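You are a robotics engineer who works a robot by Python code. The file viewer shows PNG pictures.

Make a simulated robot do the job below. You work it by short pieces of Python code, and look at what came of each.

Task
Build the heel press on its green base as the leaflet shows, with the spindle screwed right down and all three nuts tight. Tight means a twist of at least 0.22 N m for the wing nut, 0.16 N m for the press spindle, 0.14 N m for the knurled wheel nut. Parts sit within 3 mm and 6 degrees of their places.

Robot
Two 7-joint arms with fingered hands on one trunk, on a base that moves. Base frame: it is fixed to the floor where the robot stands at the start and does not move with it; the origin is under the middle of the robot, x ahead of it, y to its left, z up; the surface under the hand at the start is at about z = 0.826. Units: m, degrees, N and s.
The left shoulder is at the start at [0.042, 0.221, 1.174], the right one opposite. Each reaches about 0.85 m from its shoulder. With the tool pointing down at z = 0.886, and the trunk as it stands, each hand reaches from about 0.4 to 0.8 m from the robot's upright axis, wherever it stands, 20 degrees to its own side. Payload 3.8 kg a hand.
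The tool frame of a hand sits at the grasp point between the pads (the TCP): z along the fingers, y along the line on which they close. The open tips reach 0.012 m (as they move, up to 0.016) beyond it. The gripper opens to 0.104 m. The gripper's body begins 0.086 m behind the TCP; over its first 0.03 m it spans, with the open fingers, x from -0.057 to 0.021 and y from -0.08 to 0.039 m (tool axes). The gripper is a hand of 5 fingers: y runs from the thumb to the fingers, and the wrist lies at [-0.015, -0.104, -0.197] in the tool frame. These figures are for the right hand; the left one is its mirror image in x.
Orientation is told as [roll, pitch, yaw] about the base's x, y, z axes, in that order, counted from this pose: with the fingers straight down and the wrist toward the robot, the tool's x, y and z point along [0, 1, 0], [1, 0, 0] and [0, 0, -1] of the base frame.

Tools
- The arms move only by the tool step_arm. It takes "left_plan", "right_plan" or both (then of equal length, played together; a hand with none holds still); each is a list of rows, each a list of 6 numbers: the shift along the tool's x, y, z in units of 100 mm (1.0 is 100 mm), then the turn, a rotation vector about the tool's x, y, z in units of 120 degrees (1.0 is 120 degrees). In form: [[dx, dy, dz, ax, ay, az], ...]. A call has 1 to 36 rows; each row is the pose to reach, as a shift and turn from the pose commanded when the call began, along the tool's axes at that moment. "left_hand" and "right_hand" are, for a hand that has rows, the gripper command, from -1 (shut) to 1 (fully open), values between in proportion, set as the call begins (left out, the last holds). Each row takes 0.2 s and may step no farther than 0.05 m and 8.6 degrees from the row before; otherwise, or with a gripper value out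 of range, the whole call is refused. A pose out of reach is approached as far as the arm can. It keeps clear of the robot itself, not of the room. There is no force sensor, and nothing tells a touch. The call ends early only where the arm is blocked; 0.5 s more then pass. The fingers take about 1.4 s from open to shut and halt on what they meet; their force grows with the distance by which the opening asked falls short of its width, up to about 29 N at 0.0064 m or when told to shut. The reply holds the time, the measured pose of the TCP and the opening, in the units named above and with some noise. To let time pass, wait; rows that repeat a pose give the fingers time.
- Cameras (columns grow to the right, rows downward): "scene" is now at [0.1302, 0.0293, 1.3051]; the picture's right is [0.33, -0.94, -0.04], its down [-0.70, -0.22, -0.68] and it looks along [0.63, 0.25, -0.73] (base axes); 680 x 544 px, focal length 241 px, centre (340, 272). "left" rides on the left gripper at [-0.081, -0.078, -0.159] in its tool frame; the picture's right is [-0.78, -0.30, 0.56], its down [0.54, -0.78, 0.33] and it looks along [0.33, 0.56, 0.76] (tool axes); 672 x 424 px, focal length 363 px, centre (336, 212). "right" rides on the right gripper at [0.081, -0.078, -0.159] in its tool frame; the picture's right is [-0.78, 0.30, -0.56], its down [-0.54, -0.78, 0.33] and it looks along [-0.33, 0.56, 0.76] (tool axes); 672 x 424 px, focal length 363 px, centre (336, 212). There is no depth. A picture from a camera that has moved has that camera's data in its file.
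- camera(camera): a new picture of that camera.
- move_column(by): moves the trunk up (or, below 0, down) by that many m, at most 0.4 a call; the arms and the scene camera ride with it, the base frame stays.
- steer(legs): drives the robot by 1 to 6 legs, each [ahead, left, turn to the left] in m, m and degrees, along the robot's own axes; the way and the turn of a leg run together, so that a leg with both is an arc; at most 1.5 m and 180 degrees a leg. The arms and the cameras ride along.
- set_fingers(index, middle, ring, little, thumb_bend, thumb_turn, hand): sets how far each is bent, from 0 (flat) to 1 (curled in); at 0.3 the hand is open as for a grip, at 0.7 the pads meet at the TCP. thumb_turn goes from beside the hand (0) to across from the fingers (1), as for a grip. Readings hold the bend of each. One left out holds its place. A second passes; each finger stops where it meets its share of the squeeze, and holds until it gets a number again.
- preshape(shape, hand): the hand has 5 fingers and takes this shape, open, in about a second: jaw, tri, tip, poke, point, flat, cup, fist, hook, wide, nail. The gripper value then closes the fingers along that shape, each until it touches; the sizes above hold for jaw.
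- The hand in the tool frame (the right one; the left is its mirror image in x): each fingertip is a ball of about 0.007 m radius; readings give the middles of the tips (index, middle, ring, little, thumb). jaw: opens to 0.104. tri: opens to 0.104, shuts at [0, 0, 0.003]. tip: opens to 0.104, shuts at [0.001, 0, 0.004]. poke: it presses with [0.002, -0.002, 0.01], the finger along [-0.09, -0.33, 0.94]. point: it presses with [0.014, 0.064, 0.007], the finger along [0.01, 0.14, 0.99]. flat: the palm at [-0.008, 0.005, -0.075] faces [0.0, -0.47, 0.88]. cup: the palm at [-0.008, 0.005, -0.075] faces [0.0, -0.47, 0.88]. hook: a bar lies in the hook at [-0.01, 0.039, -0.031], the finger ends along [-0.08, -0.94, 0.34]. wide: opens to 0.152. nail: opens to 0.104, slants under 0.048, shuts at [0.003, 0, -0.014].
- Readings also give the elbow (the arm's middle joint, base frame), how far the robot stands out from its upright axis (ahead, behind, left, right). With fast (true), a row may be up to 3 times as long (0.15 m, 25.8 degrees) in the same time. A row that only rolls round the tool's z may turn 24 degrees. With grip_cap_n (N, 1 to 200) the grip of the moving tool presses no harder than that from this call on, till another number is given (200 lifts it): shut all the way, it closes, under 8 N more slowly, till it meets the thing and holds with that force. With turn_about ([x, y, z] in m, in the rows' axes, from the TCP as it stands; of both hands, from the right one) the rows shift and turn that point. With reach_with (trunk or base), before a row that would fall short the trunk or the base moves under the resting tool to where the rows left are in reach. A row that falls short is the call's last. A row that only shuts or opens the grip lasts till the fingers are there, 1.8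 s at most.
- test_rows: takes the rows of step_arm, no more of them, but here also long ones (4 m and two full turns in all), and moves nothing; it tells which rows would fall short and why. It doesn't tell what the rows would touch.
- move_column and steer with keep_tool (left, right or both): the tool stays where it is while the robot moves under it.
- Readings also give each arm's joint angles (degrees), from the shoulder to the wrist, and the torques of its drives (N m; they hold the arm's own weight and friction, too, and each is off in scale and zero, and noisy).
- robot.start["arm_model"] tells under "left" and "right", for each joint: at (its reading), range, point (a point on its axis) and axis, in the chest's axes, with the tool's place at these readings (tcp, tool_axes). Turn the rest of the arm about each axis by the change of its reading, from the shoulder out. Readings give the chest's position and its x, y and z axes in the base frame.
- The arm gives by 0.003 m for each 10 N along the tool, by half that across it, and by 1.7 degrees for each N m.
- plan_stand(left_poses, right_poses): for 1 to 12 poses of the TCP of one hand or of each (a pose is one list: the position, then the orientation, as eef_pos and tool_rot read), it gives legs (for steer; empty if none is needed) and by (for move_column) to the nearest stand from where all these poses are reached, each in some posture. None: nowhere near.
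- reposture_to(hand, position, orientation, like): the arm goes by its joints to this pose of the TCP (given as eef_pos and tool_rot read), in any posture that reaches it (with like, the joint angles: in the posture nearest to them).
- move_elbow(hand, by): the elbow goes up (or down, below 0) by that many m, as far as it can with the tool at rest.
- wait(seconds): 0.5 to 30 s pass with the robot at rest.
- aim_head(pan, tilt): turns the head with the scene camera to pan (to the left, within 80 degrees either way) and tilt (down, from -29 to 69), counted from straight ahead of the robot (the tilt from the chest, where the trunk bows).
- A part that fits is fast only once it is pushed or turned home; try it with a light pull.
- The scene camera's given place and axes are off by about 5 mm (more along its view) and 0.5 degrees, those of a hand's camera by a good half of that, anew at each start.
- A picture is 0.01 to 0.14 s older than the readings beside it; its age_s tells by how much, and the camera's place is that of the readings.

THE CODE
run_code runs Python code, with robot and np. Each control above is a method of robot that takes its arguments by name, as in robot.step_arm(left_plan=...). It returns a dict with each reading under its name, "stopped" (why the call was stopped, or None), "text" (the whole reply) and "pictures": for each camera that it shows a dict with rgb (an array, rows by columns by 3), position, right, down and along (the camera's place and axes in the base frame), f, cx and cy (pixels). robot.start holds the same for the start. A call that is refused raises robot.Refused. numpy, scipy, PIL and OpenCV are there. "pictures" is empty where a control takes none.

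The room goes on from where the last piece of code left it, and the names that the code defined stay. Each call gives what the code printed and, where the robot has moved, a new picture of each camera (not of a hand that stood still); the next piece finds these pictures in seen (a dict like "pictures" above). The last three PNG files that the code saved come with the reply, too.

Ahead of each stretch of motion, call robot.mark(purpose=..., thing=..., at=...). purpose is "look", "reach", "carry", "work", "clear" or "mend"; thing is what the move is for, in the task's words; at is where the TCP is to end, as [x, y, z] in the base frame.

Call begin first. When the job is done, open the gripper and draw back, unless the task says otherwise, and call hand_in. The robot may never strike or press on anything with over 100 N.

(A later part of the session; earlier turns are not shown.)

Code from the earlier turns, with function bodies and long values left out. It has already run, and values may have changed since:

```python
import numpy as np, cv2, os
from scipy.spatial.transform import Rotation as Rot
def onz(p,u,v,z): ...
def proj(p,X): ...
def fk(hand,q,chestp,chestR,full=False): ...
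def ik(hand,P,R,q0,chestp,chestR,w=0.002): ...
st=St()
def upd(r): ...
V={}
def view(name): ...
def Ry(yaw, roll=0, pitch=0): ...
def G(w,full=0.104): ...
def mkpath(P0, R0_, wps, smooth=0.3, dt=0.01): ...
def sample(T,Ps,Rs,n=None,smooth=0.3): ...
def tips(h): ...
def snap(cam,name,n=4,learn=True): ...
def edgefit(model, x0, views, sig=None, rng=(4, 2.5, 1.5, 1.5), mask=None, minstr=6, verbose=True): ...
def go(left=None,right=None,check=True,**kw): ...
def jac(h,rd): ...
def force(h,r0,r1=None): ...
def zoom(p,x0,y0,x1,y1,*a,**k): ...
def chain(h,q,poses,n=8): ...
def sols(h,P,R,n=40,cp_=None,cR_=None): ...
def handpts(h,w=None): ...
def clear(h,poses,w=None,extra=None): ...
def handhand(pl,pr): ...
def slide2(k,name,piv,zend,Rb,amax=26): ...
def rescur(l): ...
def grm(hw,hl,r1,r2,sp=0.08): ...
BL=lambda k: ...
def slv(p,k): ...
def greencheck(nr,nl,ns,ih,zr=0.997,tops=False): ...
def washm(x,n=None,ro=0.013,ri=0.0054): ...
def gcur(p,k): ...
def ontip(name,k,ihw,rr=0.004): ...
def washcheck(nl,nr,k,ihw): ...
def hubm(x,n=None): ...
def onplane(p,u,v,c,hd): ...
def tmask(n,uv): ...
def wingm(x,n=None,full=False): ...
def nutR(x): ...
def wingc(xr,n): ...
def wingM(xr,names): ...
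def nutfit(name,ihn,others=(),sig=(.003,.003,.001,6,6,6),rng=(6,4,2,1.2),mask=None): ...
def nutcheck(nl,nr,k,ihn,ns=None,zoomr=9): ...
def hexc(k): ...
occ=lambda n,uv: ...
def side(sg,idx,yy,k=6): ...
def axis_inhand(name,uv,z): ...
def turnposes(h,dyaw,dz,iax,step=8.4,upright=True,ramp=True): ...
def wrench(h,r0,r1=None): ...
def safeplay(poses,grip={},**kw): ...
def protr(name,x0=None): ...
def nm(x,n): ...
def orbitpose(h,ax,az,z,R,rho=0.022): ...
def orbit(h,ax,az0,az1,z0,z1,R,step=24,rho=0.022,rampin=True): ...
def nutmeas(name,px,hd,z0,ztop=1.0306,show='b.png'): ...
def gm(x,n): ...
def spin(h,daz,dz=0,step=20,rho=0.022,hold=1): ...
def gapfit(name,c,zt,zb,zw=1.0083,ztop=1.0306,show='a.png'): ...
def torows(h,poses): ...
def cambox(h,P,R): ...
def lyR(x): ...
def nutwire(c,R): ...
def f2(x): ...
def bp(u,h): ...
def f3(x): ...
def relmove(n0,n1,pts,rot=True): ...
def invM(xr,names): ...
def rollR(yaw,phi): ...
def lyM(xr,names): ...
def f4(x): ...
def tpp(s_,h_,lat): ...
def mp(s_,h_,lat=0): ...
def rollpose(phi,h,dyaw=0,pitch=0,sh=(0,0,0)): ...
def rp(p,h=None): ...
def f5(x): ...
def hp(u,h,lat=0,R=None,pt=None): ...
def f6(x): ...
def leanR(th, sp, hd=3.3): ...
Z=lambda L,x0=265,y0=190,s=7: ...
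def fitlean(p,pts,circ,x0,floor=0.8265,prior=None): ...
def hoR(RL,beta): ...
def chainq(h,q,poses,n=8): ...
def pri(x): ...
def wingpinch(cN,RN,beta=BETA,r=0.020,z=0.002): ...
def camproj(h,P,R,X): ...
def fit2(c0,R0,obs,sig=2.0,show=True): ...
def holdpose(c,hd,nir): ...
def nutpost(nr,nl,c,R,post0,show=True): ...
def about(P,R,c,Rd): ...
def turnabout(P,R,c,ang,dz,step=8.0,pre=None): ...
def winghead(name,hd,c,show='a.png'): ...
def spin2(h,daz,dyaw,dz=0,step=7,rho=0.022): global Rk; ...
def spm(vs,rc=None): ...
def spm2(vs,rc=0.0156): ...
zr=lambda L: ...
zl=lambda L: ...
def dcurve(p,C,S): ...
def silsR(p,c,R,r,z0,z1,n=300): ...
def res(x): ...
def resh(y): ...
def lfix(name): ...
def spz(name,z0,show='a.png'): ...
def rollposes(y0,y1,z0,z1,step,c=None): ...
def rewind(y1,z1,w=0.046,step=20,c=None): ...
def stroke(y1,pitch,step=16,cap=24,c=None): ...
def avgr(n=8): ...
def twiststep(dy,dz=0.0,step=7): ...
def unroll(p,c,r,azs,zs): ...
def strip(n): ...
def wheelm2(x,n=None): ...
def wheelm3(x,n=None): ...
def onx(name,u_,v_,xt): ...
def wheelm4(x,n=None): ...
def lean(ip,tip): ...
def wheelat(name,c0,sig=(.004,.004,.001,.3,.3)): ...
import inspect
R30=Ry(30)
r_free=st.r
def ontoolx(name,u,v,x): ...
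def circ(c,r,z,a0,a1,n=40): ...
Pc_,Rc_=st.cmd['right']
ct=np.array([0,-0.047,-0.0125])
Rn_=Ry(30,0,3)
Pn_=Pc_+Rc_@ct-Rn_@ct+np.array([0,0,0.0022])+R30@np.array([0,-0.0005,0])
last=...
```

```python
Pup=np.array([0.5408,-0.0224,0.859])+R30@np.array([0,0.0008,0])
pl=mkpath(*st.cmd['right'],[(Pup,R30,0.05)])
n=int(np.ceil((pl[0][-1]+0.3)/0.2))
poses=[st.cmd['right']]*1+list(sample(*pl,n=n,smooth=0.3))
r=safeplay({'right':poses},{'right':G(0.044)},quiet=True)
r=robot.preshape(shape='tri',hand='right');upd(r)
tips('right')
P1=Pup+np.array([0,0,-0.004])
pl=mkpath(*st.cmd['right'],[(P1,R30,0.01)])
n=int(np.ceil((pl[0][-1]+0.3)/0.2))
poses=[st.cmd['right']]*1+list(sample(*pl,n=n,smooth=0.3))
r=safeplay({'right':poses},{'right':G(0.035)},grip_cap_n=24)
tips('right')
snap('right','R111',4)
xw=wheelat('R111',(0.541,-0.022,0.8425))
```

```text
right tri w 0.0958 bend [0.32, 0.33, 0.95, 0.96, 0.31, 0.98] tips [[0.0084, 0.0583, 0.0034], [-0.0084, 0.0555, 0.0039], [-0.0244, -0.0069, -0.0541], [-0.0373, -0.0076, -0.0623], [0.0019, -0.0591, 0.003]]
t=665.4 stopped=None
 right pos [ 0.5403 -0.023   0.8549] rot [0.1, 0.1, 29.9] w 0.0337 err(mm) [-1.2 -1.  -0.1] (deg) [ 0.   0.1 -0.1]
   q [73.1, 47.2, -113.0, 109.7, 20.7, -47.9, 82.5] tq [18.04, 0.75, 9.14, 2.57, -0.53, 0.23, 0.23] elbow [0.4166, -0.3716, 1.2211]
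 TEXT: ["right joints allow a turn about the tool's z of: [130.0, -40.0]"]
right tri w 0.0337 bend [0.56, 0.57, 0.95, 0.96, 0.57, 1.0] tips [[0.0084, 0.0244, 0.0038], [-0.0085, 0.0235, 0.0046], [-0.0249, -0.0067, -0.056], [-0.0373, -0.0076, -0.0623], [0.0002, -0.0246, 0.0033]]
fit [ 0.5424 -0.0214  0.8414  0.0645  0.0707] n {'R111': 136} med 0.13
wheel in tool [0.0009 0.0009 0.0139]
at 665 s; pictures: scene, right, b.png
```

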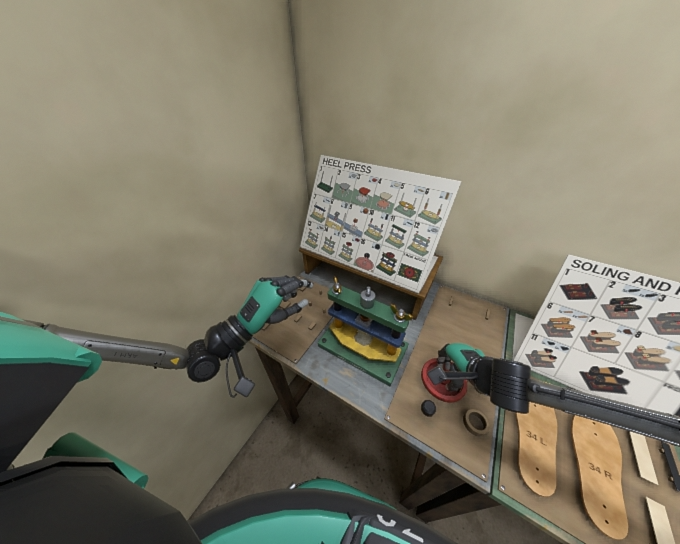

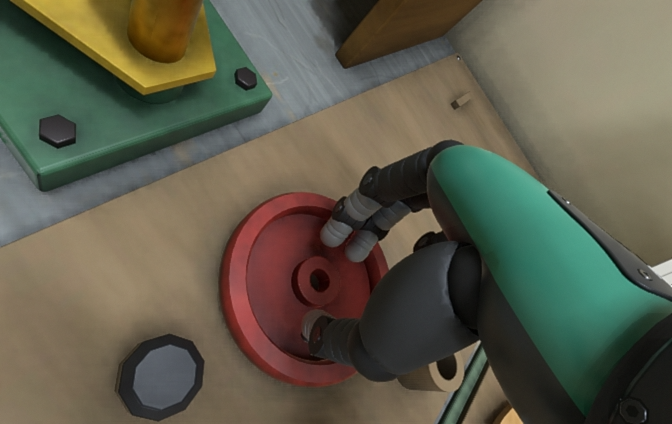

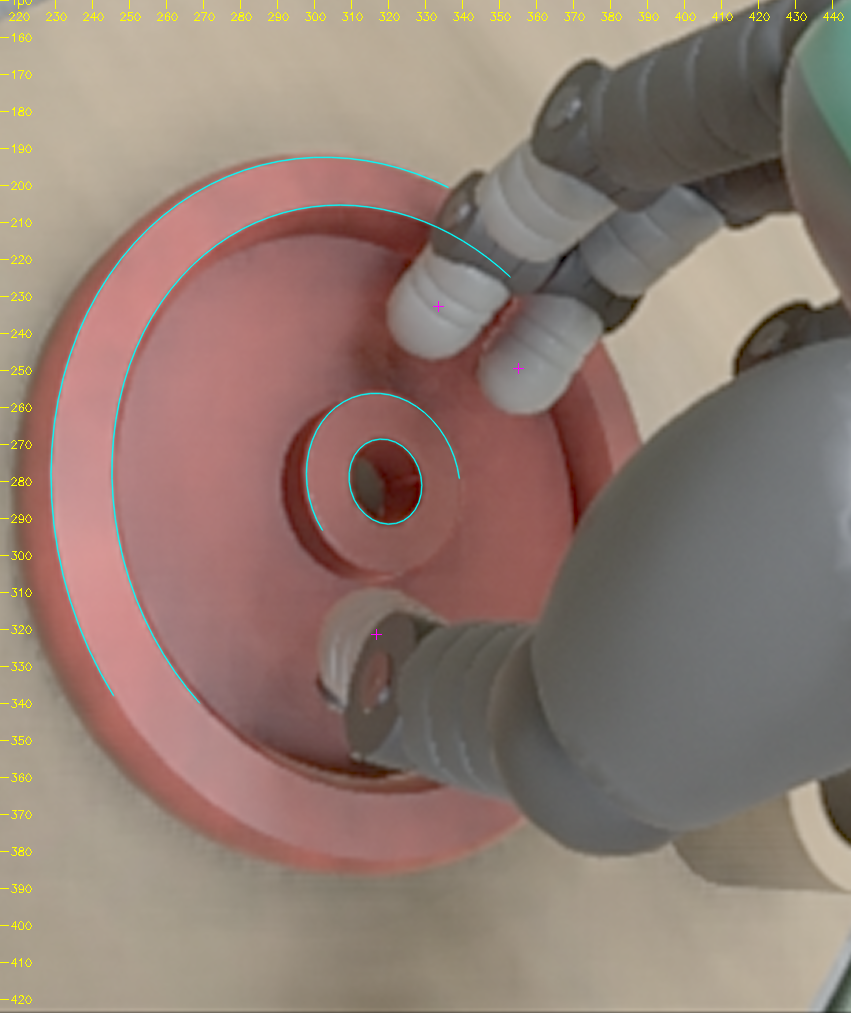

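```python
r_free=st.r
Rg=Ry(30,0,-1.2)
P2=st.cmd['right'][0]+np.array([0,0,-0.0155])+R30@np.array([0.0005,0.0010,0])
go(right=[(P2,Rg,0.02)])
tips('right');print(force('right',r_free))
snap('right','R112',4,learn=False)
xw=wheelat('R112',(0.5415,-0.0216,0.842))
```

```text
t=666.8 stopped=None
 right pos [ 0.5441 -0.0206  0.842 ] rot [0.2, -0.8, 29.9] w 0.0348 err(mm) [2.  0.5 2.5] (deg) [-0.   0.4 -0.1]
   q [70.6, 46.2, -112.5, 107.5, 17.4, -46.8, 84.1] tq [16.11, 1.06, 6.61, 1.76, -0.1, 0.26, 0.14] elbow [0.4145, -0.364, 1.2115]
 TEXT: ["right joints allow a turn about the tool's z of: [140.0, -50.0]"]
right tri w 0.0348 bend [0.56, 0.57, 0.95, 0.96, 0.57, 1.0] tips [[0.0084, 0.0244, 0.0038], [-0.0085, 0.0235, 0.0046], [-0.0249, -0.0067, -0.056], [-0.0373, -0.0076, -0.0623], [0.0001, -0.026, 0.0032]]
[-0.2 -0.4  6.2]
fit [ 0.542  -0.0222  0.8427 -0.1801 -0.3486] n {'R112': 145} med 0.23
wheel in tool [-0.0003 -0.0008  0.0011]
at 667 s; pictures: scene, right, b.png
```

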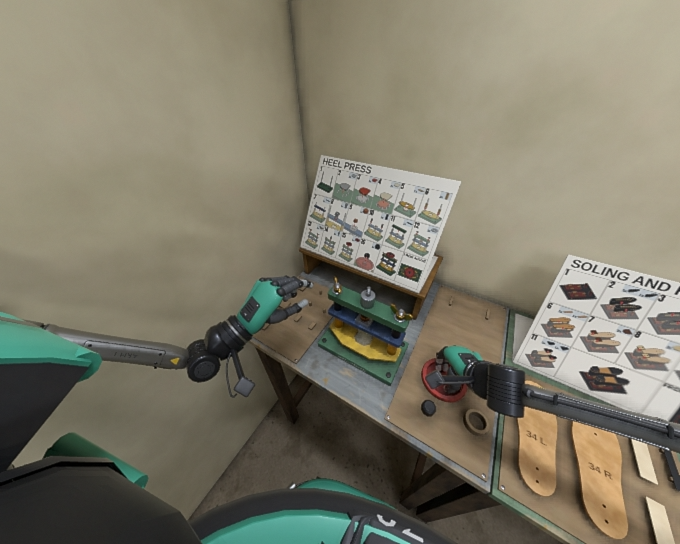

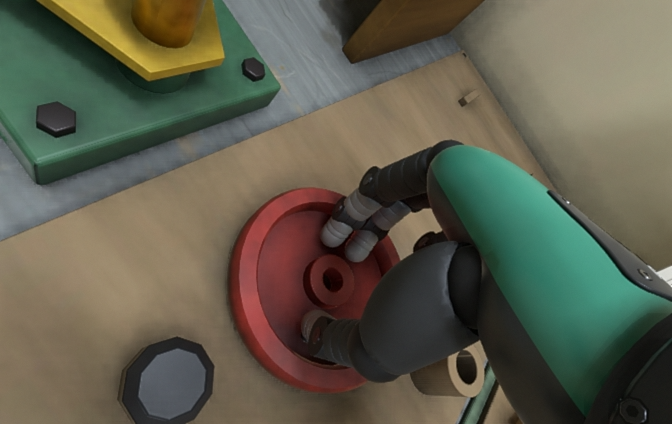

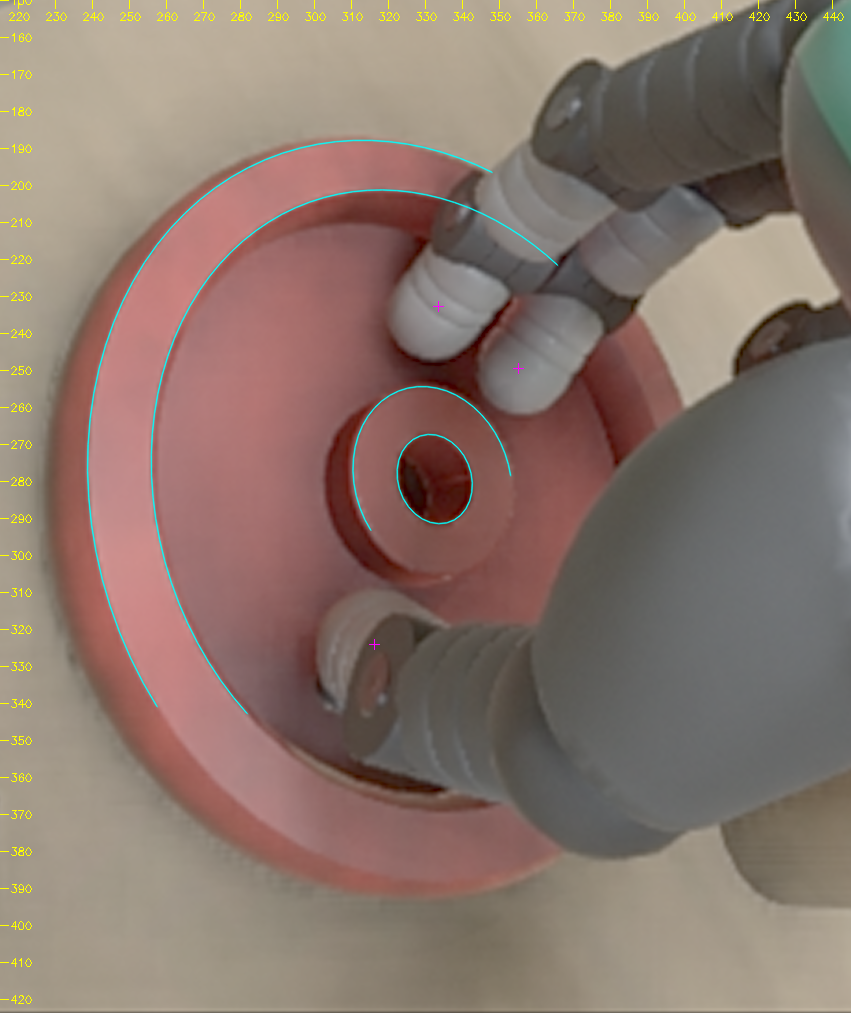

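```python
P3=P2+np.array([0,0,-0.0012])
go(right=[(P3,Rg,0.005)],gr=-1,grip_cap_n=24,hold=4)
tips('right');print(force('right',r_free))
snap('right','R113',4,learn=False)
xw=wheelat('R113',(0.542,-0.022,0.8425),sig=(.004,.004,.001,1,1))
```

```text
t=669.1 stopped=None
 right pos [ 0.5413 -0.0193  0.846 ] rot [0.0, -1.5, 30.0] w 0.0160 err(mm) [-0.8  1.8  7.7] (deg) [ 0.2 -0.3 -0. ]
   q [70.6, 46.4, -112.3, 108.1, 16.6, -47.1, 84.4] tq [12.71, 1.68, 3.91, -0.8, 0.08, -0.81, 0.05] elbow [0.415, -0.3662, 1.2127]
 TEXT: ["right joints allow a turn about the tool's z of: [140.0, -50.0]"]
right tri w 0.016 bend [0.7, 0.63, 0.99, 1.0, 0.66, 1.0] tips [[0.0095, 0.0097, 0.0018], [-0.0079, 0.0172, 0.0034], [-0.0248, -0.0065, -0.0605], [-0.0356, -0.0083, -0.0668], [-0.0012, -0.011, 0.0012]]
[-3.6  0.7 15.9]
fit [ 0.5429 -0.0218  0.843  -0.0494 -0.2014] n {'R113': 119} med 0.12
wheel in tool [-0.0033  0.0001  0.0046]
at 669 s; pictures: scene, right, b.png
```

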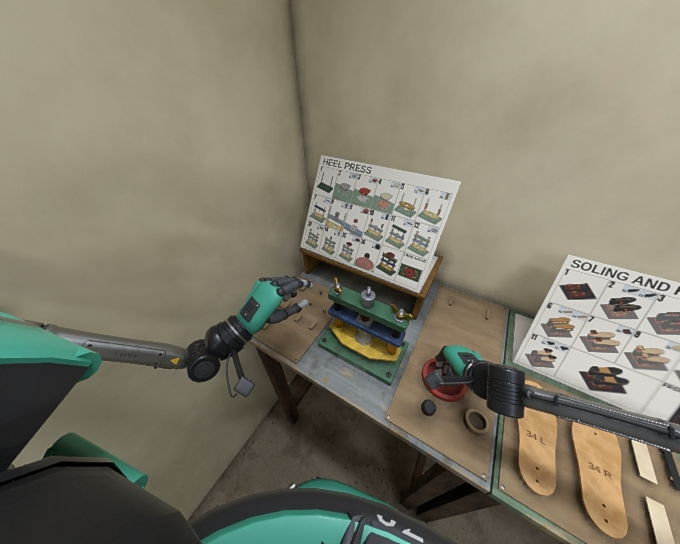

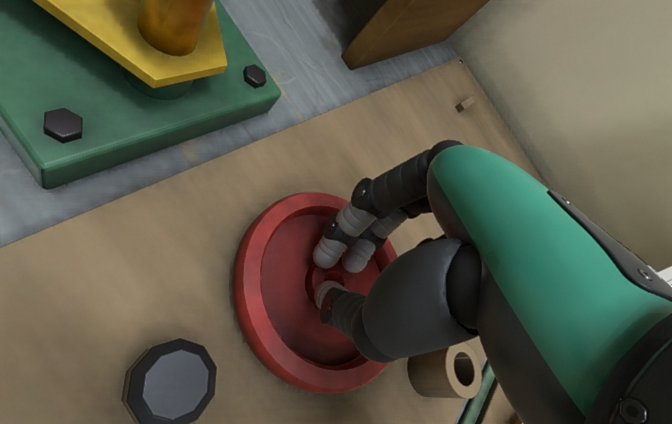

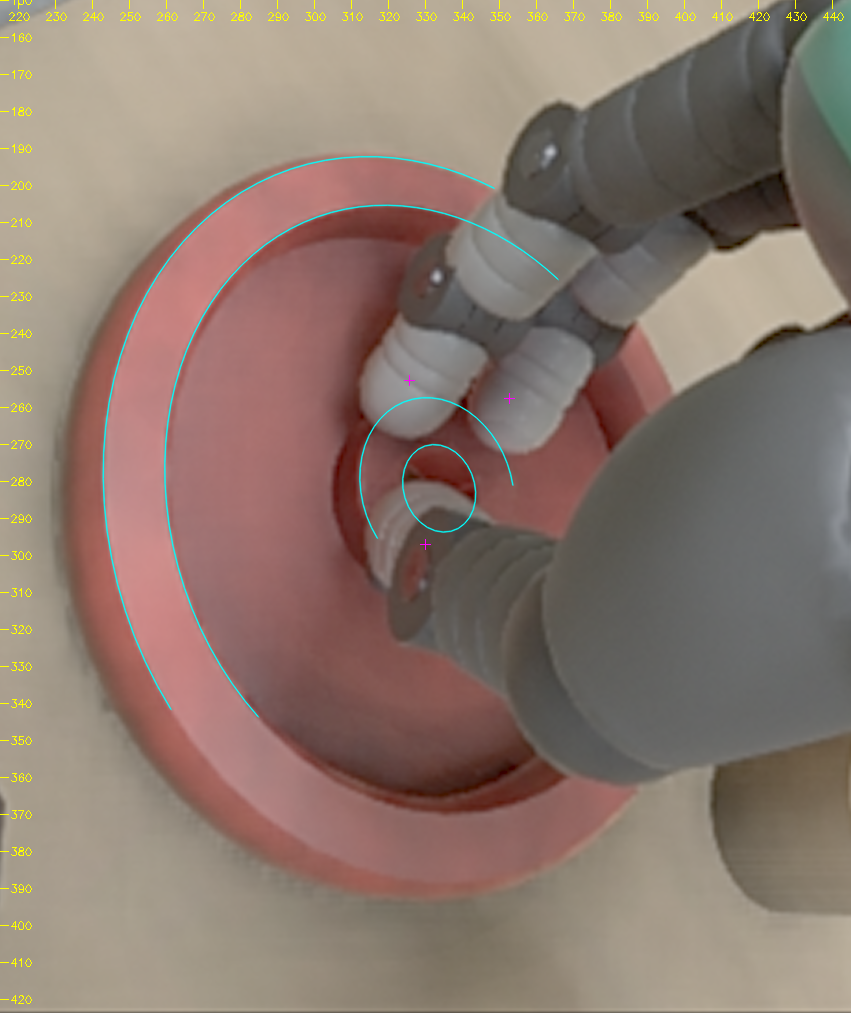

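```python
for t,c,e in st.log:
    if t>624:
        h='right'
        tp_=np.round(np.array(e[h+'_fingertips'])*1000,1)
        print(e['t'],e[h+'_shape'],'w',e[h+'_width'],'P',e[h+'_eef_pos'],e[h+'_tool_rot'],'cmdz',np.round(c['right'][0][2],4) if 'right' in c else None)
        print('     ',tp_.tolist(),e[h+'_bend'],e['right_joint torques'])
```

```text
624.9 tri w 0.0526 P [0.5154, 0.1949, 1.0236] [-0.2, -0.1, -37.0] cmdz 1.0243
      [[8.6, 33.4, 4.0], [-9.6, 34.1, 4.7], [-24.8, -6.4, -56.7], [-37.6, -8.4, -62.2], [-1.5, -33.4, 2.8]] [0.5, 0.5, 0.96, 0.97, 0.5, 1.0] [22.39, -0.64, 9.22, 0.93, -0.48, -0.43, 0.18]
628.7 tri w 0.0704 P [0.5521, -0.0004, 0.8977] [0.2, 0.2, 30.1] cmdz 0.897
      [[9.0, 41.8, 3.9], [-8.9, 42.3, 3.7], [-24.6, -6.9, -54.9], [-36.3, -8.0, -62.1], [0.4, -42.8, 2.8]] [0.43, 0.43, 0.95, 0.96, 0.43, 0.99] [18.68, 0.46, 10.41, 2.77, -0.61, 0.42, 0.23]
631.5 wide w 0.1215 P [0.5544, 0.0016, 0.8382] [0.2, 0.1, 29.9] cmdz 0.8378
      [[6.1, 66.4, -1.9], [-10.8, 67.1, -1.0], [-27.1, 68.2, -4.9], [-44.0, 64.9, -24.4], [-0.2, -67.0, -2.4]] [0.27, 0.26, 0.25, 0.19, 0.01, 0.98] [18.83, 0.98, 9.85, 2.95, -0.61, 0.2, 0.23]
631.9 wide w 0.1216 P [0.5545, 0.0017, 0.8379] [0.2, 0.1, 29.9] cmdz 0.8363
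      [[6.1, 66.4, -1.9], [-10.8, 67.1, -1.0], [-27.1, 68.2, -4.9], [-44.0, 64.9, -24.4], [-0.2, -67.0, -2.4]] [0.27, 0.26, 0.25, 0.19, 0.01, 0.98] [19.61, 1.58, 9.59, 2.6, -0.51, 0.35, 0.17]
633.6 wide w 0.099 P [0.5544, 0.0016, 0.8387] [0.2, 0.2, 29.9] cmdz 0.8363
      [[6.2, 58.1, 2.3], [-11.3, 57.8, 3.6], [-28.3, 54.2, 0.0], [-42.7, 53.2, -16.8], [0.0, -57.1, 2.1]] [0.32, 0.31, 0.34, 0.36, 0.3, 0.97] [16.87, 0.85, 6.86, 2.51, -0.01, 0.12, 0.13]
635.1 wide w 0.0465 P [0.553, 0.0019, 0.8491] [0.0, 0.4, 30.0] cmdz 0.8453
      [[5.8, 40.9, 6.8], [-11.1, 43.9, 4.2], [-26.5, 47.2, 0.8], [-43.3, 48.6, -15.5], [1.1, -23.1, 5.9]] [0.42, 0.42, 0.39, 0.39, 0.37, 1.0] [14.51, 1.64, 6.22, 0.84, 0.26, -0.25, 0.06]
636.4 wide w 0.0734 P [0.5524, 0.0023, 0.8675] [-0.2, -0.1, 29.9] cmdz 0.8673
      [[6.3, 48.9, 6.1], [-10.8, 43.1, 4.2], [-26.4, 49.2, -1.1], [-42.0, 46.5, -13.9], [0.3, -36.1, 3.5]] [0.36, 0.42, 0.38, 0.42, 0.46, 0.99] [19.36, 0.67, 9.67, 2.37, -0.44, 0.32, 0.2]
640.7 fingers w 0.1116 P [0.5368, -0.0163, 0.8377] [-0.1, -0.4, 29.9] cmdz 0.8378
      [[7.7, 73.0, -2.8], [-10.8, 75.7, 1.2], [-29.1, 78.1, -8.2], [-48.8, 68.9, -28.4], [-0.7, -53.6, 2.4]] [0.2, 0.2, 0.16, 0.12, 0.33, 1.0] [18.86, 0.69, 9.53, 2.58, -0.57, 0.26, 0.25]
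643.2 fingers w 0.1066 P [0.5475, -0.0097, 0.8347] [-0.1, -2.4, 30.0] cmdz 0.8361
      [[6.1, 56.1, 5.1], [-11.2, 57.2, 2.8], [-29.1, 78.1, -8.2], [-48.8, 68.9, -28.4], [-7.4, -65.3, -0.9]] [0.31, 0.32, 0.16, 0.12, 0.15, 1.0] [17.63, 1.13, 9.01, 3.11, -0.55, -0.06, 0.21]
647.0 fingers w 0.0979 P [0.5488, -0.0096, 0.8433] [0.0, -2.3, 29.9] cmdz 0.8431
      [[5.8, 44.8, 4.5], [-10.9, 46.0, 3.6], [-29.1, 78.1, -8.2], [-48.8, 68.9, -28.4], [2.9, -67.7, -1.9]] [0.4, 0.4, 0.16, 0.12, 0.17, 0.95] [18.75, 0.61, 9.2, 2.92, -0.37, 0.3, 0.13]
648.1 fingers w 0.0988 P [0.5492, -0.0092, 0.8392] [0.1, -1.9, 30.0] cmdz 0.8376
      [[5.8, 44.8, 4.5], [-10.9, 46.0, 3.6], [-29.1, 78.1, -8.2], [-48.8, 68.9, -28.4], [2.2, -69.0, -1.6]] [0.4, 0.4, 0.16, 0.12, 0.16, 0.95] [15.49, 1.75, 7.49, 2.54, -0.39, 0.13, 0.15]
651.4 wide w 0.1514 P [0.5423, -0.0253, 0.87] [-0.2, 0.1, 29.9] cmdz 0.87
      [[6.5, 82.2, -14.0], [-11.3, 83.1, -13.4], [-28.0, 84.3, -16.8], [-46.6, 78.2, -37.8], [0.5, -82.3, -15.7]] [0.14, 0.16, 0.12, 0.0, 0.0, 1.0] [18.36, 0.57, 9.87, 2.75, -0.5, 0.23, 0.17]
655.7 nail w 0.0372 P [0.5431, -0.0238, 0.8389] [-0.2, 0.2, 29.9] cmdz 0.84
      [[0.8, 26.2, -14.4], [-8.7, -3.8, -46.8], [-25.0, -7.6, -55.7], [-36.5, -8.5, -62.1], [0.5, -26.3, -15.5]] [0.66, 0.93, 0.95, 0.96, 0.45, 1.0] [17.78, 0.83, 9.67, 2.91, -0.54, 0.4, 0.23]
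657.4 nail w 0.0377 P [0.5418, -0.0208, 0.8283] [-0.3, 0.6, 30.0] cmdz 0.8242
      [[0.8, 26.2, -14.4], [-8.7, -3.8, -46.8], [-25.0, -7.6, -55.7], [-36.5, -8.5, -62.1], [0.5, -27.4, -15.1]] [0.66, 0.93, 0.95, 0.96, 0.45, 1.0] [12.53, 0.46, 4.06, 1.67, 0.36, 0.35, 0.18]
659.3 nail w 0.0227 P [0.5408, -0.0227, 0.8257] [-0.1, 2.8, 30.1] cmdz 0.824
      [[2.5, 18.3, -13.5], [-9.1, -4.2, -50.4], [-24.8, -7.0, -58.1], [-36.2, -7.7, -64.8], [1.4, -17.9, -15.3]] [0.72, 0.95, 0.97, 0.98, 0.5, 1.0] [14.67, 1.27, 6.52, 2.28, 0.34, 0.02, 0.1]
662.0 nail w 0.044 P [0.5412, -0.0231, 0.8578] [0.1, 0.0, 29.9] cmdz 0.859
      [[1.7, 29.1, -13.9], [-9.3, -4.1, -46.3], [-24.4, -6.9, -54.1], [-37.3, -7.6, -62.3], [0.6, -29.2, -15.0]] [0.62, 0.93, 0.95, 0.96, 0.4, 1.0] [18.76, 1.21, 9.45, 3.01, -0.37, 0.32, 0.18]
665.4 tri w 0.0337 P [0.5403, -0.023, 0.8549] [0.1, 0.1, 29.9] cmdz 0.855
      [[8.4, 24.4, 3.8], [-8.5, 23.5, 4.6], [-24.9, -6.7, -56.0], [-37.3, -7.6, -62.3], [0.2, -24.6, 3.3]] [0.56, 0.57, 0.95, 0.96, 0.57, 1.0] [18.04, 0.75, 9.14, 2.57, -0.53, 0.23, 0.23]
666.8 tri w 0.0348 P [0.5441, -0.0206, 0.842] [0.2, -0.8, 29.9] cmdz 0.8395
      [[8.4, 24.4, 3.8], [-8.5, 23.5, 4.6], [-24.9, -6.7, -56.0], [-37.3, -7.6, -62.3], [0.1, -26.0, 3.2]] [0.56, 0.57, 0.95, 0.96, 0.57, 1.0] [16.11, 1.06, 6.61, 1.76, -0.1, 0.26, 0.14]
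669.1 tri w 0.016 P [0.5413, -0.0193, 0.846] [0.0, -1.5, 30.0] cmdz 0.8383
      [[9.5, 9.7, 1.8], [-7.9, 17.2, 3.4], [-24.8, -6.5, -60.5], [-35.6, -8.3, -66.8], [-1.2, -11.0, 1.2]] [0.7, 0.63, 0.99, 1.0, 0.66, 1.0] [12.71, 1.68, 3.91, -0.8, 0.08, -0.81, 0.05]
at 669 s; pictures: none, as the robot has not moved
```

```python
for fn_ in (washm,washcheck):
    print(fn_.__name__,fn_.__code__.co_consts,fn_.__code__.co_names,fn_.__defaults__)
print([k for k in V if k.startswith('L')][:200])
print({k:V[k]['tips'][[0,4]].round(4).tolist() for k in V if k.startswith('L') and 'tips' in V[k] and V[k]['tips'][0][2]<-0.01})
```

```text
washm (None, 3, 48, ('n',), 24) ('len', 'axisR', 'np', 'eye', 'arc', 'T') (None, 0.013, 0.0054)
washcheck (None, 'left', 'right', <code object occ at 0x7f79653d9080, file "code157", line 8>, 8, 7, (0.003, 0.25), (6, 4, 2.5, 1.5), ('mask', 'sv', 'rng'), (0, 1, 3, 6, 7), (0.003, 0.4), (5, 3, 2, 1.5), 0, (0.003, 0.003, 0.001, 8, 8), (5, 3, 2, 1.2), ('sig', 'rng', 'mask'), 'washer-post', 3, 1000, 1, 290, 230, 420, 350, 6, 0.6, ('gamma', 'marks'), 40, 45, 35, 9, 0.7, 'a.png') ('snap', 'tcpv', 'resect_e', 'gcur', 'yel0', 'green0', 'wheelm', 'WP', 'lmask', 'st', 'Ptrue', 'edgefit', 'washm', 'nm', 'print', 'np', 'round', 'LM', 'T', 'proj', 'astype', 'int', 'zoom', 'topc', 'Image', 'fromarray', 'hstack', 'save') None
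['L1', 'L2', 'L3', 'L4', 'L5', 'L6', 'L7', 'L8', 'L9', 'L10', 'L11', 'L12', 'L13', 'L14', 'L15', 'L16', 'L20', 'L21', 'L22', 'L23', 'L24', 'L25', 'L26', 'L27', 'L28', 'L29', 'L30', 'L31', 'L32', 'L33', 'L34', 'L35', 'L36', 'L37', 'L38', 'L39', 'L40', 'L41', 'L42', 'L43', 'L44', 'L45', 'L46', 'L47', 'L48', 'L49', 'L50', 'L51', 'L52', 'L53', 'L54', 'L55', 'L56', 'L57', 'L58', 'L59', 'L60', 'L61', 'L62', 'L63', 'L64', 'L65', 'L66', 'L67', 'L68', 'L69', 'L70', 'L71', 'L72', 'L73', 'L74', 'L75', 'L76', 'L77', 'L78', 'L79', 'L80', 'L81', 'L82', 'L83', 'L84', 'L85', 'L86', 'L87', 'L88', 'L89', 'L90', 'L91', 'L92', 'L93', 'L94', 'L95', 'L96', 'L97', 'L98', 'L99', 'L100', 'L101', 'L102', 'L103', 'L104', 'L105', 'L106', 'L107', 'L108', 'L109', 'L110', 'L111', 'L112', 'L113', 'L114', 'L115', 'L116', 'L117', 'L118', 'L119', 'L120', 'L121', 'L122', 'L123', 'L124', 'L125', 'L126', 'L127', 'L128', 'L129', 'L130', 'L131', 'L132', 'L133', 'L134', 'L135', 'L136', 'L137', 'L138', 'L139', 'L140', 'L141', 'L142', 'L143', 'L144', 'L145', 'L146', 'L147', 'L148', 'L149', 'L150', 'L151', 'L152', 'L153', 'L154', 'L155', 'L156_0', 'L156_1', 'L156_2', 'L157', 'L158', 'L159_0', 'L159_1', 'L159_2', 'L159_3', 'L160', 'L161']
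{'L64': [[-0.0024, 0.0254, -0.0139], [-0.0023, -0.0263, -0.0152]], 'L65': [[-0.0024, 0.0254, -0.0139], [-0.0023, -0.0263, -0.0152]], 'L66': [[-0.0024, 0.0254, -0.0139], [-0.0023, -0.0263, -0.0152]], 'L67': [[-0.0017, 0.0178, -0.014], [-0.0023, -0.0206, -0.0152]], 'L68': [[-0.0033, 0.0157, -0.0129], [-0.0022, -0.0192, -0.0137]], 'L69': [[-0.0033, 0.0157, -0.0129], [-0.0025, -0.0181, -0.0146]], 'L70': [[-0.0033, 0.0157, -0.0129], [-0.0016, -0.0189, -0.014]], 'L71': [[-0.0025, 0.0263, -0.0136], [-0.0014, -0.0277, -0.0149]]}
at 669 s; pictures: none, as the robot has not moved
```

```python
s=snap('scene','S51',8)
zoom(s,330,340,540,520,6,'a.png',gamma=0.8)
# right-camera views that show the bench's front edge
cand=[]
for k in V:
    if k.startswith('R'):
        try:
            p=view(k);uv=proj(p,np.array([[0.39,0.0,0.826],[0.39,-0.06,0.826]]))
            d=np.linalg.norm(np.array(p['position'])-[0.39,0,0.826])
            if np.all((uv[:,0]>10)&(uv[:,0]<660)&(uv[:,1]>10)&(uv[:,1]<414)) and (np.array([0.39,0,0.826])-p['position'])@np.array(p['along'])>0: cand.append((round(d,3),k,uv.round().tolist(),np.round(p['position'],3).tolist()))
        except Exception as ex: pass
for c_ in sorted(cand)[:12]: print(c_)
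```

```text
(np.float64(0.42), 'R27', [[128.0, 170.0], [89.0, 218.0]], [0.525, -0.177, 1.182])
(np.float64(0.438), 'R81', [[351.0, 368.0], [382.0, 335.0]], [0.547, 0.201, 1.183])
(np.float64(0.441), 'R80', [[353.0, 371.0], [383.0, 337.0]], [0.552, 0.2, 1.184])
(np.float64(0.463), 'R82', [[341.0, 378.0], [371.0, 345.0]], [0.559, 0.197, 1.209])
(np.float64(0.48), 'R94_3', [[397.0, 395.0], [430.0, 379.0]], [0.5, 0.305, 1.18])
(np.float64(0.484), 'R95', [[398.0, 390.0], [431.0, 374.0]], [0.5, 0.309, 1.182])
(np.float64(0.501), 'R88', [[393.0, 309.0], [416.0, 285.0]], [0.546, 0.297, 1.198])
at 669 s; pictures: a.png
```

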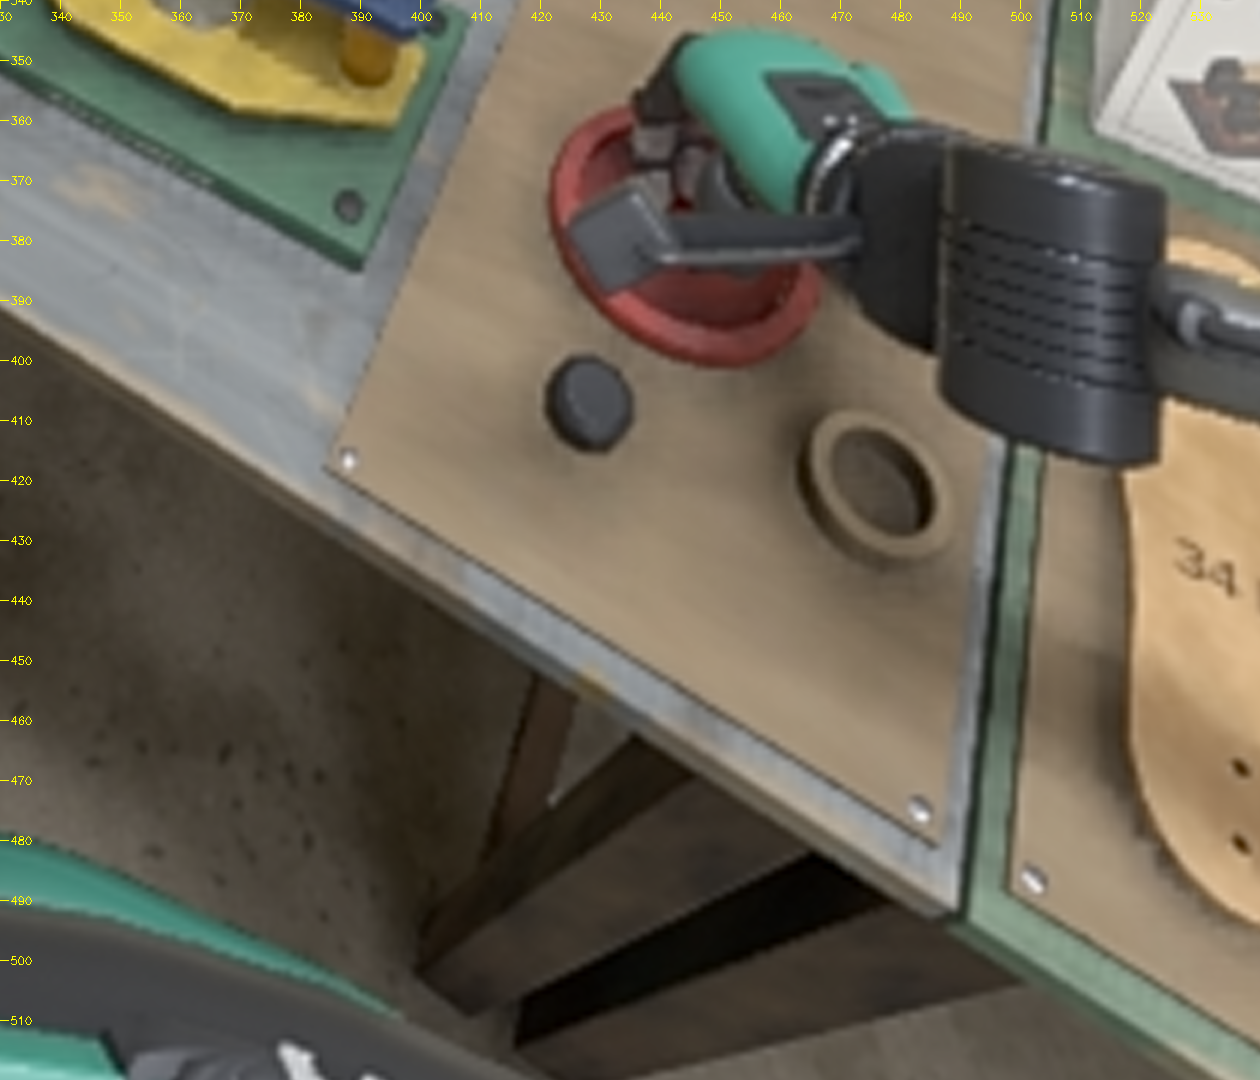

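```python
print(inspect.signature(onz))
for nme,uv,z in [('matL',(383.6,417.7),0.8265),('matR',(486,480.8),0.8265),('screwL',(388,416.3),0.827),('screwR',(483.2,475),0.827),('nut top',(428.8,406.6),0.840),('ring',(476,420),0.8365),('basecorner',(389.5,382.5),0.840),('benchR',(489.5,492),0.824),('bench',(400,432.5),0.824),('bench',(450,466),0.824),('bench',(340,395),0.824)]:
    print(nme,np.round(onz(s,*uv,z),4))
zoom(s,370,400,440,470,14,'a.png',gamma=0.8)
p=view('R27');zoom(p,20,60,330,330,3.5,'b.png',gamma=0.8)
```

```text
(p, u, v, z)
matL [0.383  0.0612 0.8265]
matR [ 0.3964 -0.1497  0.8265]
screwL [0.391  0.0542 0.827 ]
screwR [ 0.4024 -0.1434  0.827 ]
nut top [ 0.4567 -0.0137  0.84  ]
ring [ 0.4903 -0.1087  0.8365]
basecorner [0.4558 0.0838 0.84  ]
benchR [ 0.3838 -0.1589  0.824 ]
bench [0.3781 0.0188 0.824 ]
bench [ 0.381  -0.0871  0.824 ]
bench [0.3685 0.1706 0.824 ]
at 669 s; pictures: a.png, b.png
```

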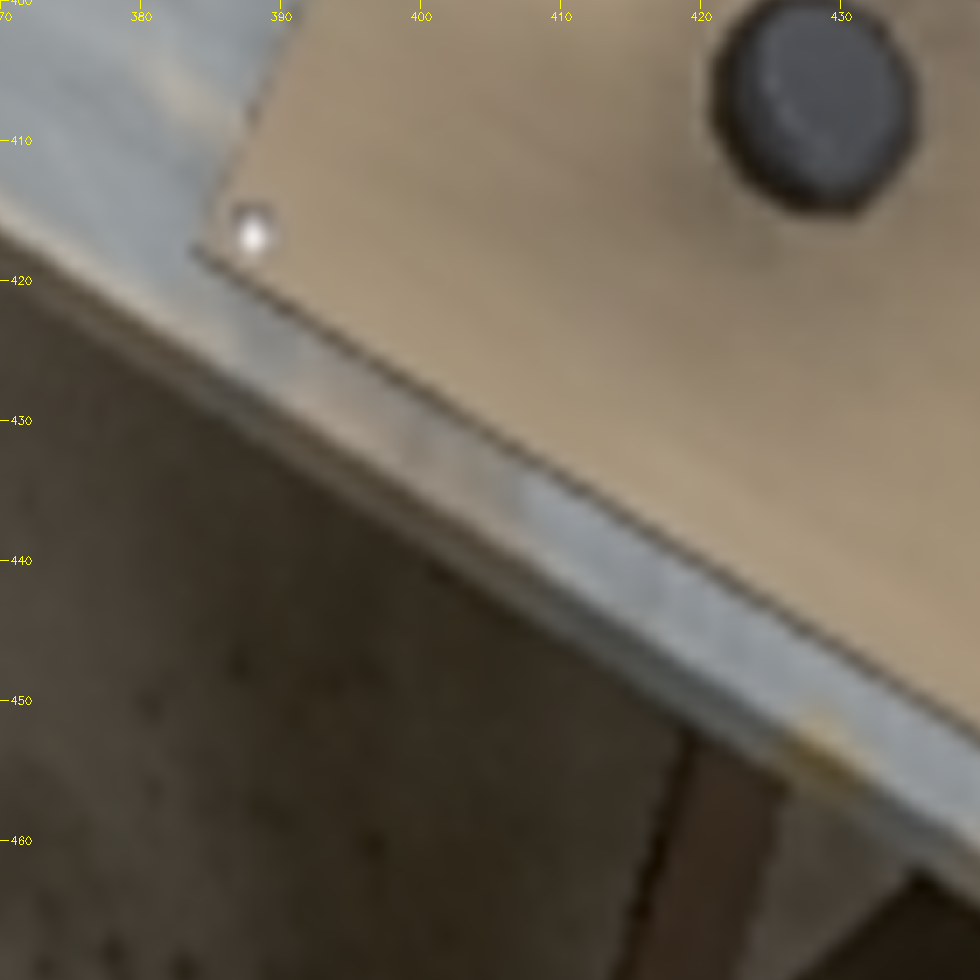

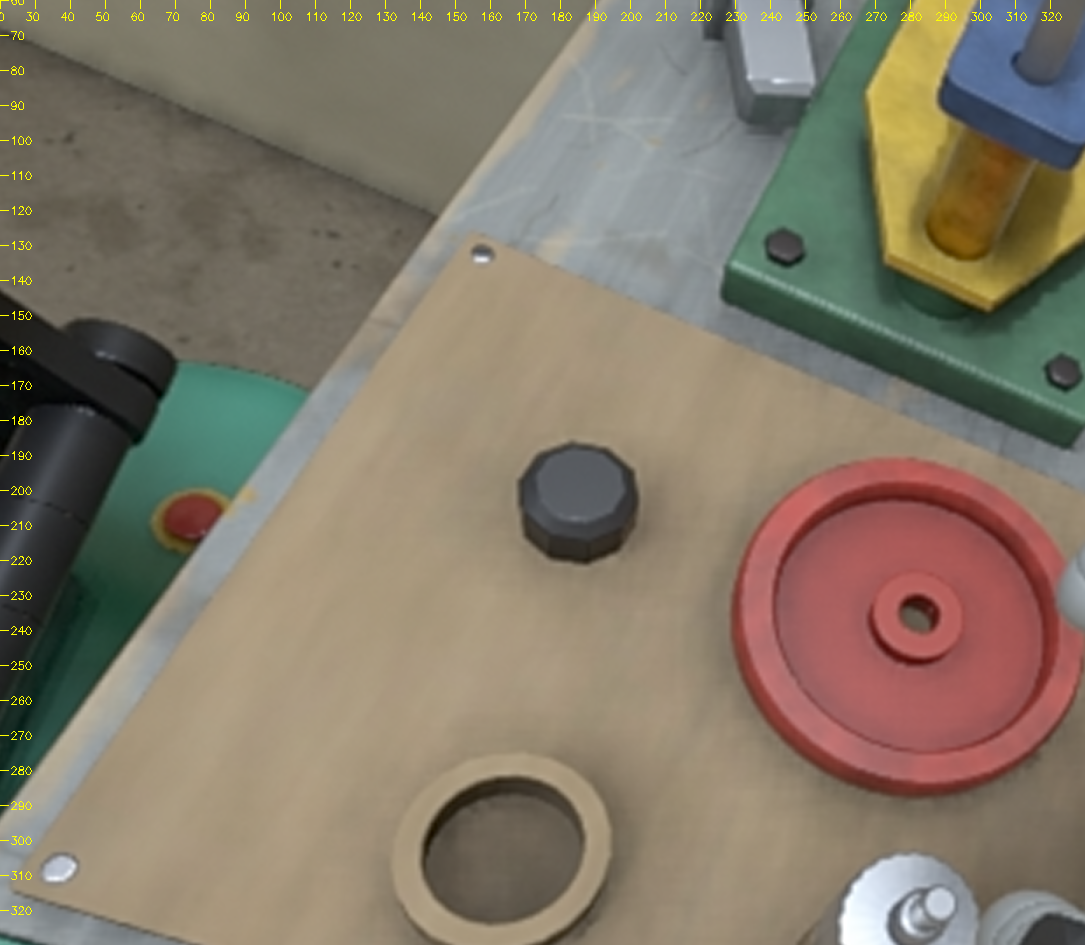

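```python
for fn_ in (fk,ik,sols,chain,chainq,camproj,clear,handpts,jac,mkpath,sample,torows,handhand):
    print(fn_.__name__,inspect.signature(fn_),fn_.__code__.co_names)
am=robot.start['arm_model']['right']
print(am)
```

```text
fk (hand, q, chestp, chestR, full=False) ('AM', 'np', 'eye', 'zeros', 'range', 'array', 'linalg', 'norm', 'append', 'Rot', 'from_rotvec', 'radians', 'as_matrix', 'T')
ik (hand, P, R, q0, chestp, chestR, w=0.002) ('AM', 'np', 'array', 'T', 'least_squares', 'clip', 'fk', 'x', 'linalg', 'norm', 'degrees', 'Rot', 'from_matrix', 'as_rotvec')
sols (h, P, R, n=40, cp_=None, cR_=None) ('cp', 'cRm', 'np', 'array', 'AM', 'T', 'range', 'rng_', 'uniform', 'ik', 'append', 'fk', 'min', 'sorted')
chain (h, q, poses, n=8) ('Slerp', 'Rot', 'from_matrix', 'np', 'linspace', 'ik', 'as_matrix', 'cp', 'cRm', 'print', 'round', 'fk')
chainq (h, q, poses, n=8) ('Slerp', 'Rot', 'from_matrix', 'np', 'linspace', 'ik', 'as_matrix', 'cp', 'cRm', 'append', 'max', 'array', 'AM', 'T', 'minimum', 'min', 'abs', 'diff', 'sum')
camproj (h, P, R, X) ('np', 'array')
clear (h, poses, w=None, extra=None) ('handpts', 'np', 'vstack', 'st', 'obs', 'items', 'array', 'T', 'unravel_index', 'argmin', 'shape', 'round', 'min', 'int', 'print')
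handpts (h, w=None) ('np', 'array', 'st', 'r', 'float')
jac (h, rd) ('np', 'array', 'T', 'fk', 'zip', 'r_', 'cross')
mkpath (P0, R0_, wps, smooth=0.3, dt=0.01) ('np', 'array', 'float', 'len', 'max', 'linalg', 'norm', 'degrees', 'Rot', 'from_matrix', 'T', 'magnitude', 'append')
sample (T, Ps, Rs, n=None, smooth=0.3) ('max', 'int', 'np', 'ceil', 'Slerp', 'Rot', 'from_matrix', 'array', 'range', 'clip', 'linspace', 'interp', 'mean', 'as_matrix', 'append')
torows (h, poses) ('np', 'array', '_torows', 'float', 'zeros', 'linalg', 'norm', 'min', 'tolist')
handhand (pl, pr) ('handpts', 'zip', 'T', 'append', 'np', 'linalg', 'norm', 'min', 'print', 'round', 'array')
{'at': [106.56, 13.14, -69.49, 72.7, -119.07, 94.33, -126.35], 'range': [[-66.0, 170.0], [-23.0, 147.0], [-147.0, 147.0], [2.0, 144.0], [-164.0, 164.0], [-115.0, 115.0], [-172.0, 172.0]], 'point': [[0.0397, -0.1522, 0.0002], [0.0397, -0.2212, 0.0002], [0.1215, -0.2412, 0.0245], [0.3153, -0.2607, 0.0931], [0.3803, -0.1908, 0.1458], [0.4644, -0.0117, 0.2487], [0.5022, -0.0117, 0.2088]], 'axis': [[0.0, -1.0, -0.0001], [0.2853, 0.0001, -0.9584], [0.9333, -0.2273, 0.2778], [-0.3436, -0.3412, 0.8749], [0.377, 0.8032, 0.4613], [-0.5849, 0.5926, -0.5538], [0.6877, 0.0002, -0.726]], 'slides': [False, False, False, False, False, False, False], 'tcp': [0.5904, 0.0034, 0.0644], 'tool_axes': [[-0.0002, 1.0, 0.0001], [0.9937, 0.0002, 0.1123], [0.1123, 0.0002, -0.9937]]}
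at 669 s; pictures: none, as the robot has not moved
```

```python
cp=np.array(st.r['chest position']);cRm=np.array(st.r['chest axes']).T
qn=np.array(st.r['right_joint angles'])
o=fk('right',qn,cp,cRm);print(o[0],st.r['right_eef_pos'])
def levelR(psi,down=0,palmup=True,twist=0):
    a=np.array([np.cos(np.radians(psi))*np.cos(np.radians(down)),np.sin(np.radians(psi))*np.cos(np.radians(down)),-np.sin(np.radians(down))])
    up=np.array([0,0,1.]);up=up-a*(a@up);up/=np.linalg.norm(up)
    y=-up if palmup else up
    R=np.c_[np.cross(y,a),y,a]
    return R@Rot.from_rotvec([0,0,np.radians(twist)]).as_matrix()
for pu in (True,False):
    for psi in (15,35,55):
        a=np.array([np.cos(np.radians(psi)),np.sin(np.radians(psi)),0])
        for nme,c_ in (('edge',np.array([0.398,-0.005,0.829])),('spindle',np.array([0.5135,0.1935,1.04]))):
            R=levelR(psi,5,pu);P=c_-a*0.034
            ss=sols('right',P,R,n=25)
            print('palmup' if pu else 'thumbunder',psi,nme,len(ss))
            for z_ in ss[-2:]+ss[:1]: print('     ',[np.round(v,2).tolist() if hasattr(v,'__len__') else round(float(v),1) for v in z_])
```

```text
[ 0.54121014 -0.01759865  0.8462566 ] [0.5413, -0.0193, 0.846]
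palmup 15 edge 14
      [[45.8, 24.33, -126.32, 112.58, -16.98, -94.12, -57.1], [0.37, -0.28, 1.09], 20.7]
      [[-49.32, -5.75, -26.62, 112.58, -63.98, -28.41, -128.98], [-0.04, -0.24, 1.1], 16.7]
      [[-9.09, 31.65, -69.5, 112.57, -48.03, -69.85, -93.95], [0.16, -0.36, 1.04], 31.4]
palmup 15 spindle 14
      [[115.17, -16.53, -127.81, 105.06, 57.78, -69.24, -44.71], [0.39, -0.06, 1.39], 6.5]
      [[120.93, -21.0, -130.66, 105.07, -118.01, 63.74, 138.79], [0.37, -0.05, 1.41], 2.0]
      [[0.61, -18.38, -50.94, 105.05, 134.11, 82.12, 39.32], [0.15, -0.12, 1.03], 4.6]
palmup 35 edge 19
      [[-55.49, -21.0, -7.1, 118.55, -152.04, 24.89, -61.98], [-0.06, -0.18, 1.13], 2.0]
      [[61.84, 27.07, -145.0, 118.55, -23.7, -80.64, -54.72], [0.41, -0.29, 1.15], 2.0]
      [[-28.49, 36.28, -45.71, 118.54, -42.51, -39.25, -118.82], [0.11, -0.41, 1.07], 25.5]
palmup 35 spindle 10
      [[86.2, 15.02, -110.79, 117.63, -154.89, 75.39, 100.02], [0.46, -0.2, 1.27], 9.1]
      [[90.6, 13.25, -114.16, 117.63, -152.91, 73.55, 103.91], [0.46, -0.19, 1.29], 11.1]
      [[7.26, -0.79, -50.11, 117.62, 161.13, 79.87, 27.5], [0.21, -0.19, 1.01], 2.9]
palmup 55 edge 22
      [[24.02, 60.12, -97.33, 119.37, -40.16, -36.42, -93.84], [0.29, -0.44, 1.14], 24.6]
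      [[40.17, 57.66, -115.32, 119.38, -41.93, -41.59, -84.44], [0.33, -0.43, 1.15], 24.6]
      [[-46.33, 6.99, -8.1, 119.37, -141.19, 34.22, -55.37], [-0.01, -0.31, 1.08], 19.7]
palmup 55 spindle 19
      [[77.6, 32.38, -103.07, 122.01, -156.58, 55.48, 71.57], [0.45, -0.29, 1.23], 7.4]
      [[125.92, -1.61, -145.0, 122.02, 10.23, -38.05, -39.4], [0.4, -0.14, 1.45], 2.0]
      [[-1.86, -5.75, -32.94, 122.01, 1.2, -75.17, 170.0], [0.16, -0.18, 1.01], 2.0]
thumbunder 15 edge 12
      [[-16.93, 4.84, -41.24, 55.1, 28.13, 94.23, -29.35], [0.1, -0.25, 1.01], 20.8]
      [[-19.04, 2.15, -34.99, 55.1, 22.0, 92.93, -26.57], [0.09, -0.24, 1.02], 22.1]
      [[-5.81, 12.74, -67.44, 55.1, 52.03, 102.04, -38.69], [0.15, -0.27, 1.01], 13.0]
thumbunder 15 spindle 15
      [[37.73, 6.55, -97.11, 82.81, -84.6, -95.77, 104.44], [0.33, -0.19, 1.06], 19.2]
      [[50.94, 3.07, -112.38, 82.81, -68.65, -107.66, 107.32], [0.37, -0.16, 1.1], 7.3]
      [[1.8, -2.54, -55.41, 82.78, 50.02, 64.07, -65.67], [0.18, -0.19, 1.01], 20.5]
thumbunder 35 edge 17
      [[-22.39, -21.0, 22.81, 60.97, 133.85, -94.86, -161.85], [0.06, -0.16, 1.04], 2.0]
      [[-22.39, -21.0, 22.81, 60.97, 133.85, -94.86, -161.85], [0.06, -0.16, 1.04], 2.0]
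      [[-18.15, 13.85, -36.84, 60.95, 15.38, 86.36, -12.03], [0.11, -0.3, 1.02], 28.6]
thumbunder 35 spindle 20
      [[37.01, 21.24, -93.58, 93.25, -93.4, -76.71, 119.65], [0.35, -0.26, 1.07], 38.3]
      [[44.67, 20.23, -102.42, 93.25, -86.51, -83.21, 119.66], [0.37, -0.25, 1.09], 31.8]
      [[-0.23, 8.87, -49.79, 93.23, 40.39, 46.04, -43.24], [0.18, -0.25, 1.01], 31.9]
thumbunder 55 edge 17
      [[10.61, 32.21, -87.32, 59.32, 45.85, 95.25, -13.14], [0.24, -0.34, 1.04], 19.8]
      [[30.27, 26.9, -126.89, 59.35, -105.06, -109.17, 158.77], [0.31, -0.31, 1.05], 5.8]
      [[-19.42, -0.9, 2.96, 59.34, -35.43, 91.57, 25.61], [0.09, -0.25, 1.02], 22.1]
thumbunder 55 spindle 19
      [[36.21, 30.9, -86.59, 94.21, 69.83, 59.32, -34.19], [0.35, -0.31, 1.08], 49.8]
      [[43.51, 30.78, -95.54, 94.21, 76.58, 64.72, -36.04], [0.37, -0.3, 1.1], 49.8]
      [[-7.6, 1.72, -27.13, 94.22, -20.25, 38.32, 21.11], [0.15, -0.23, 1.01], 24.7]
at 669 s; pictures: none, as the robot has not moved
```

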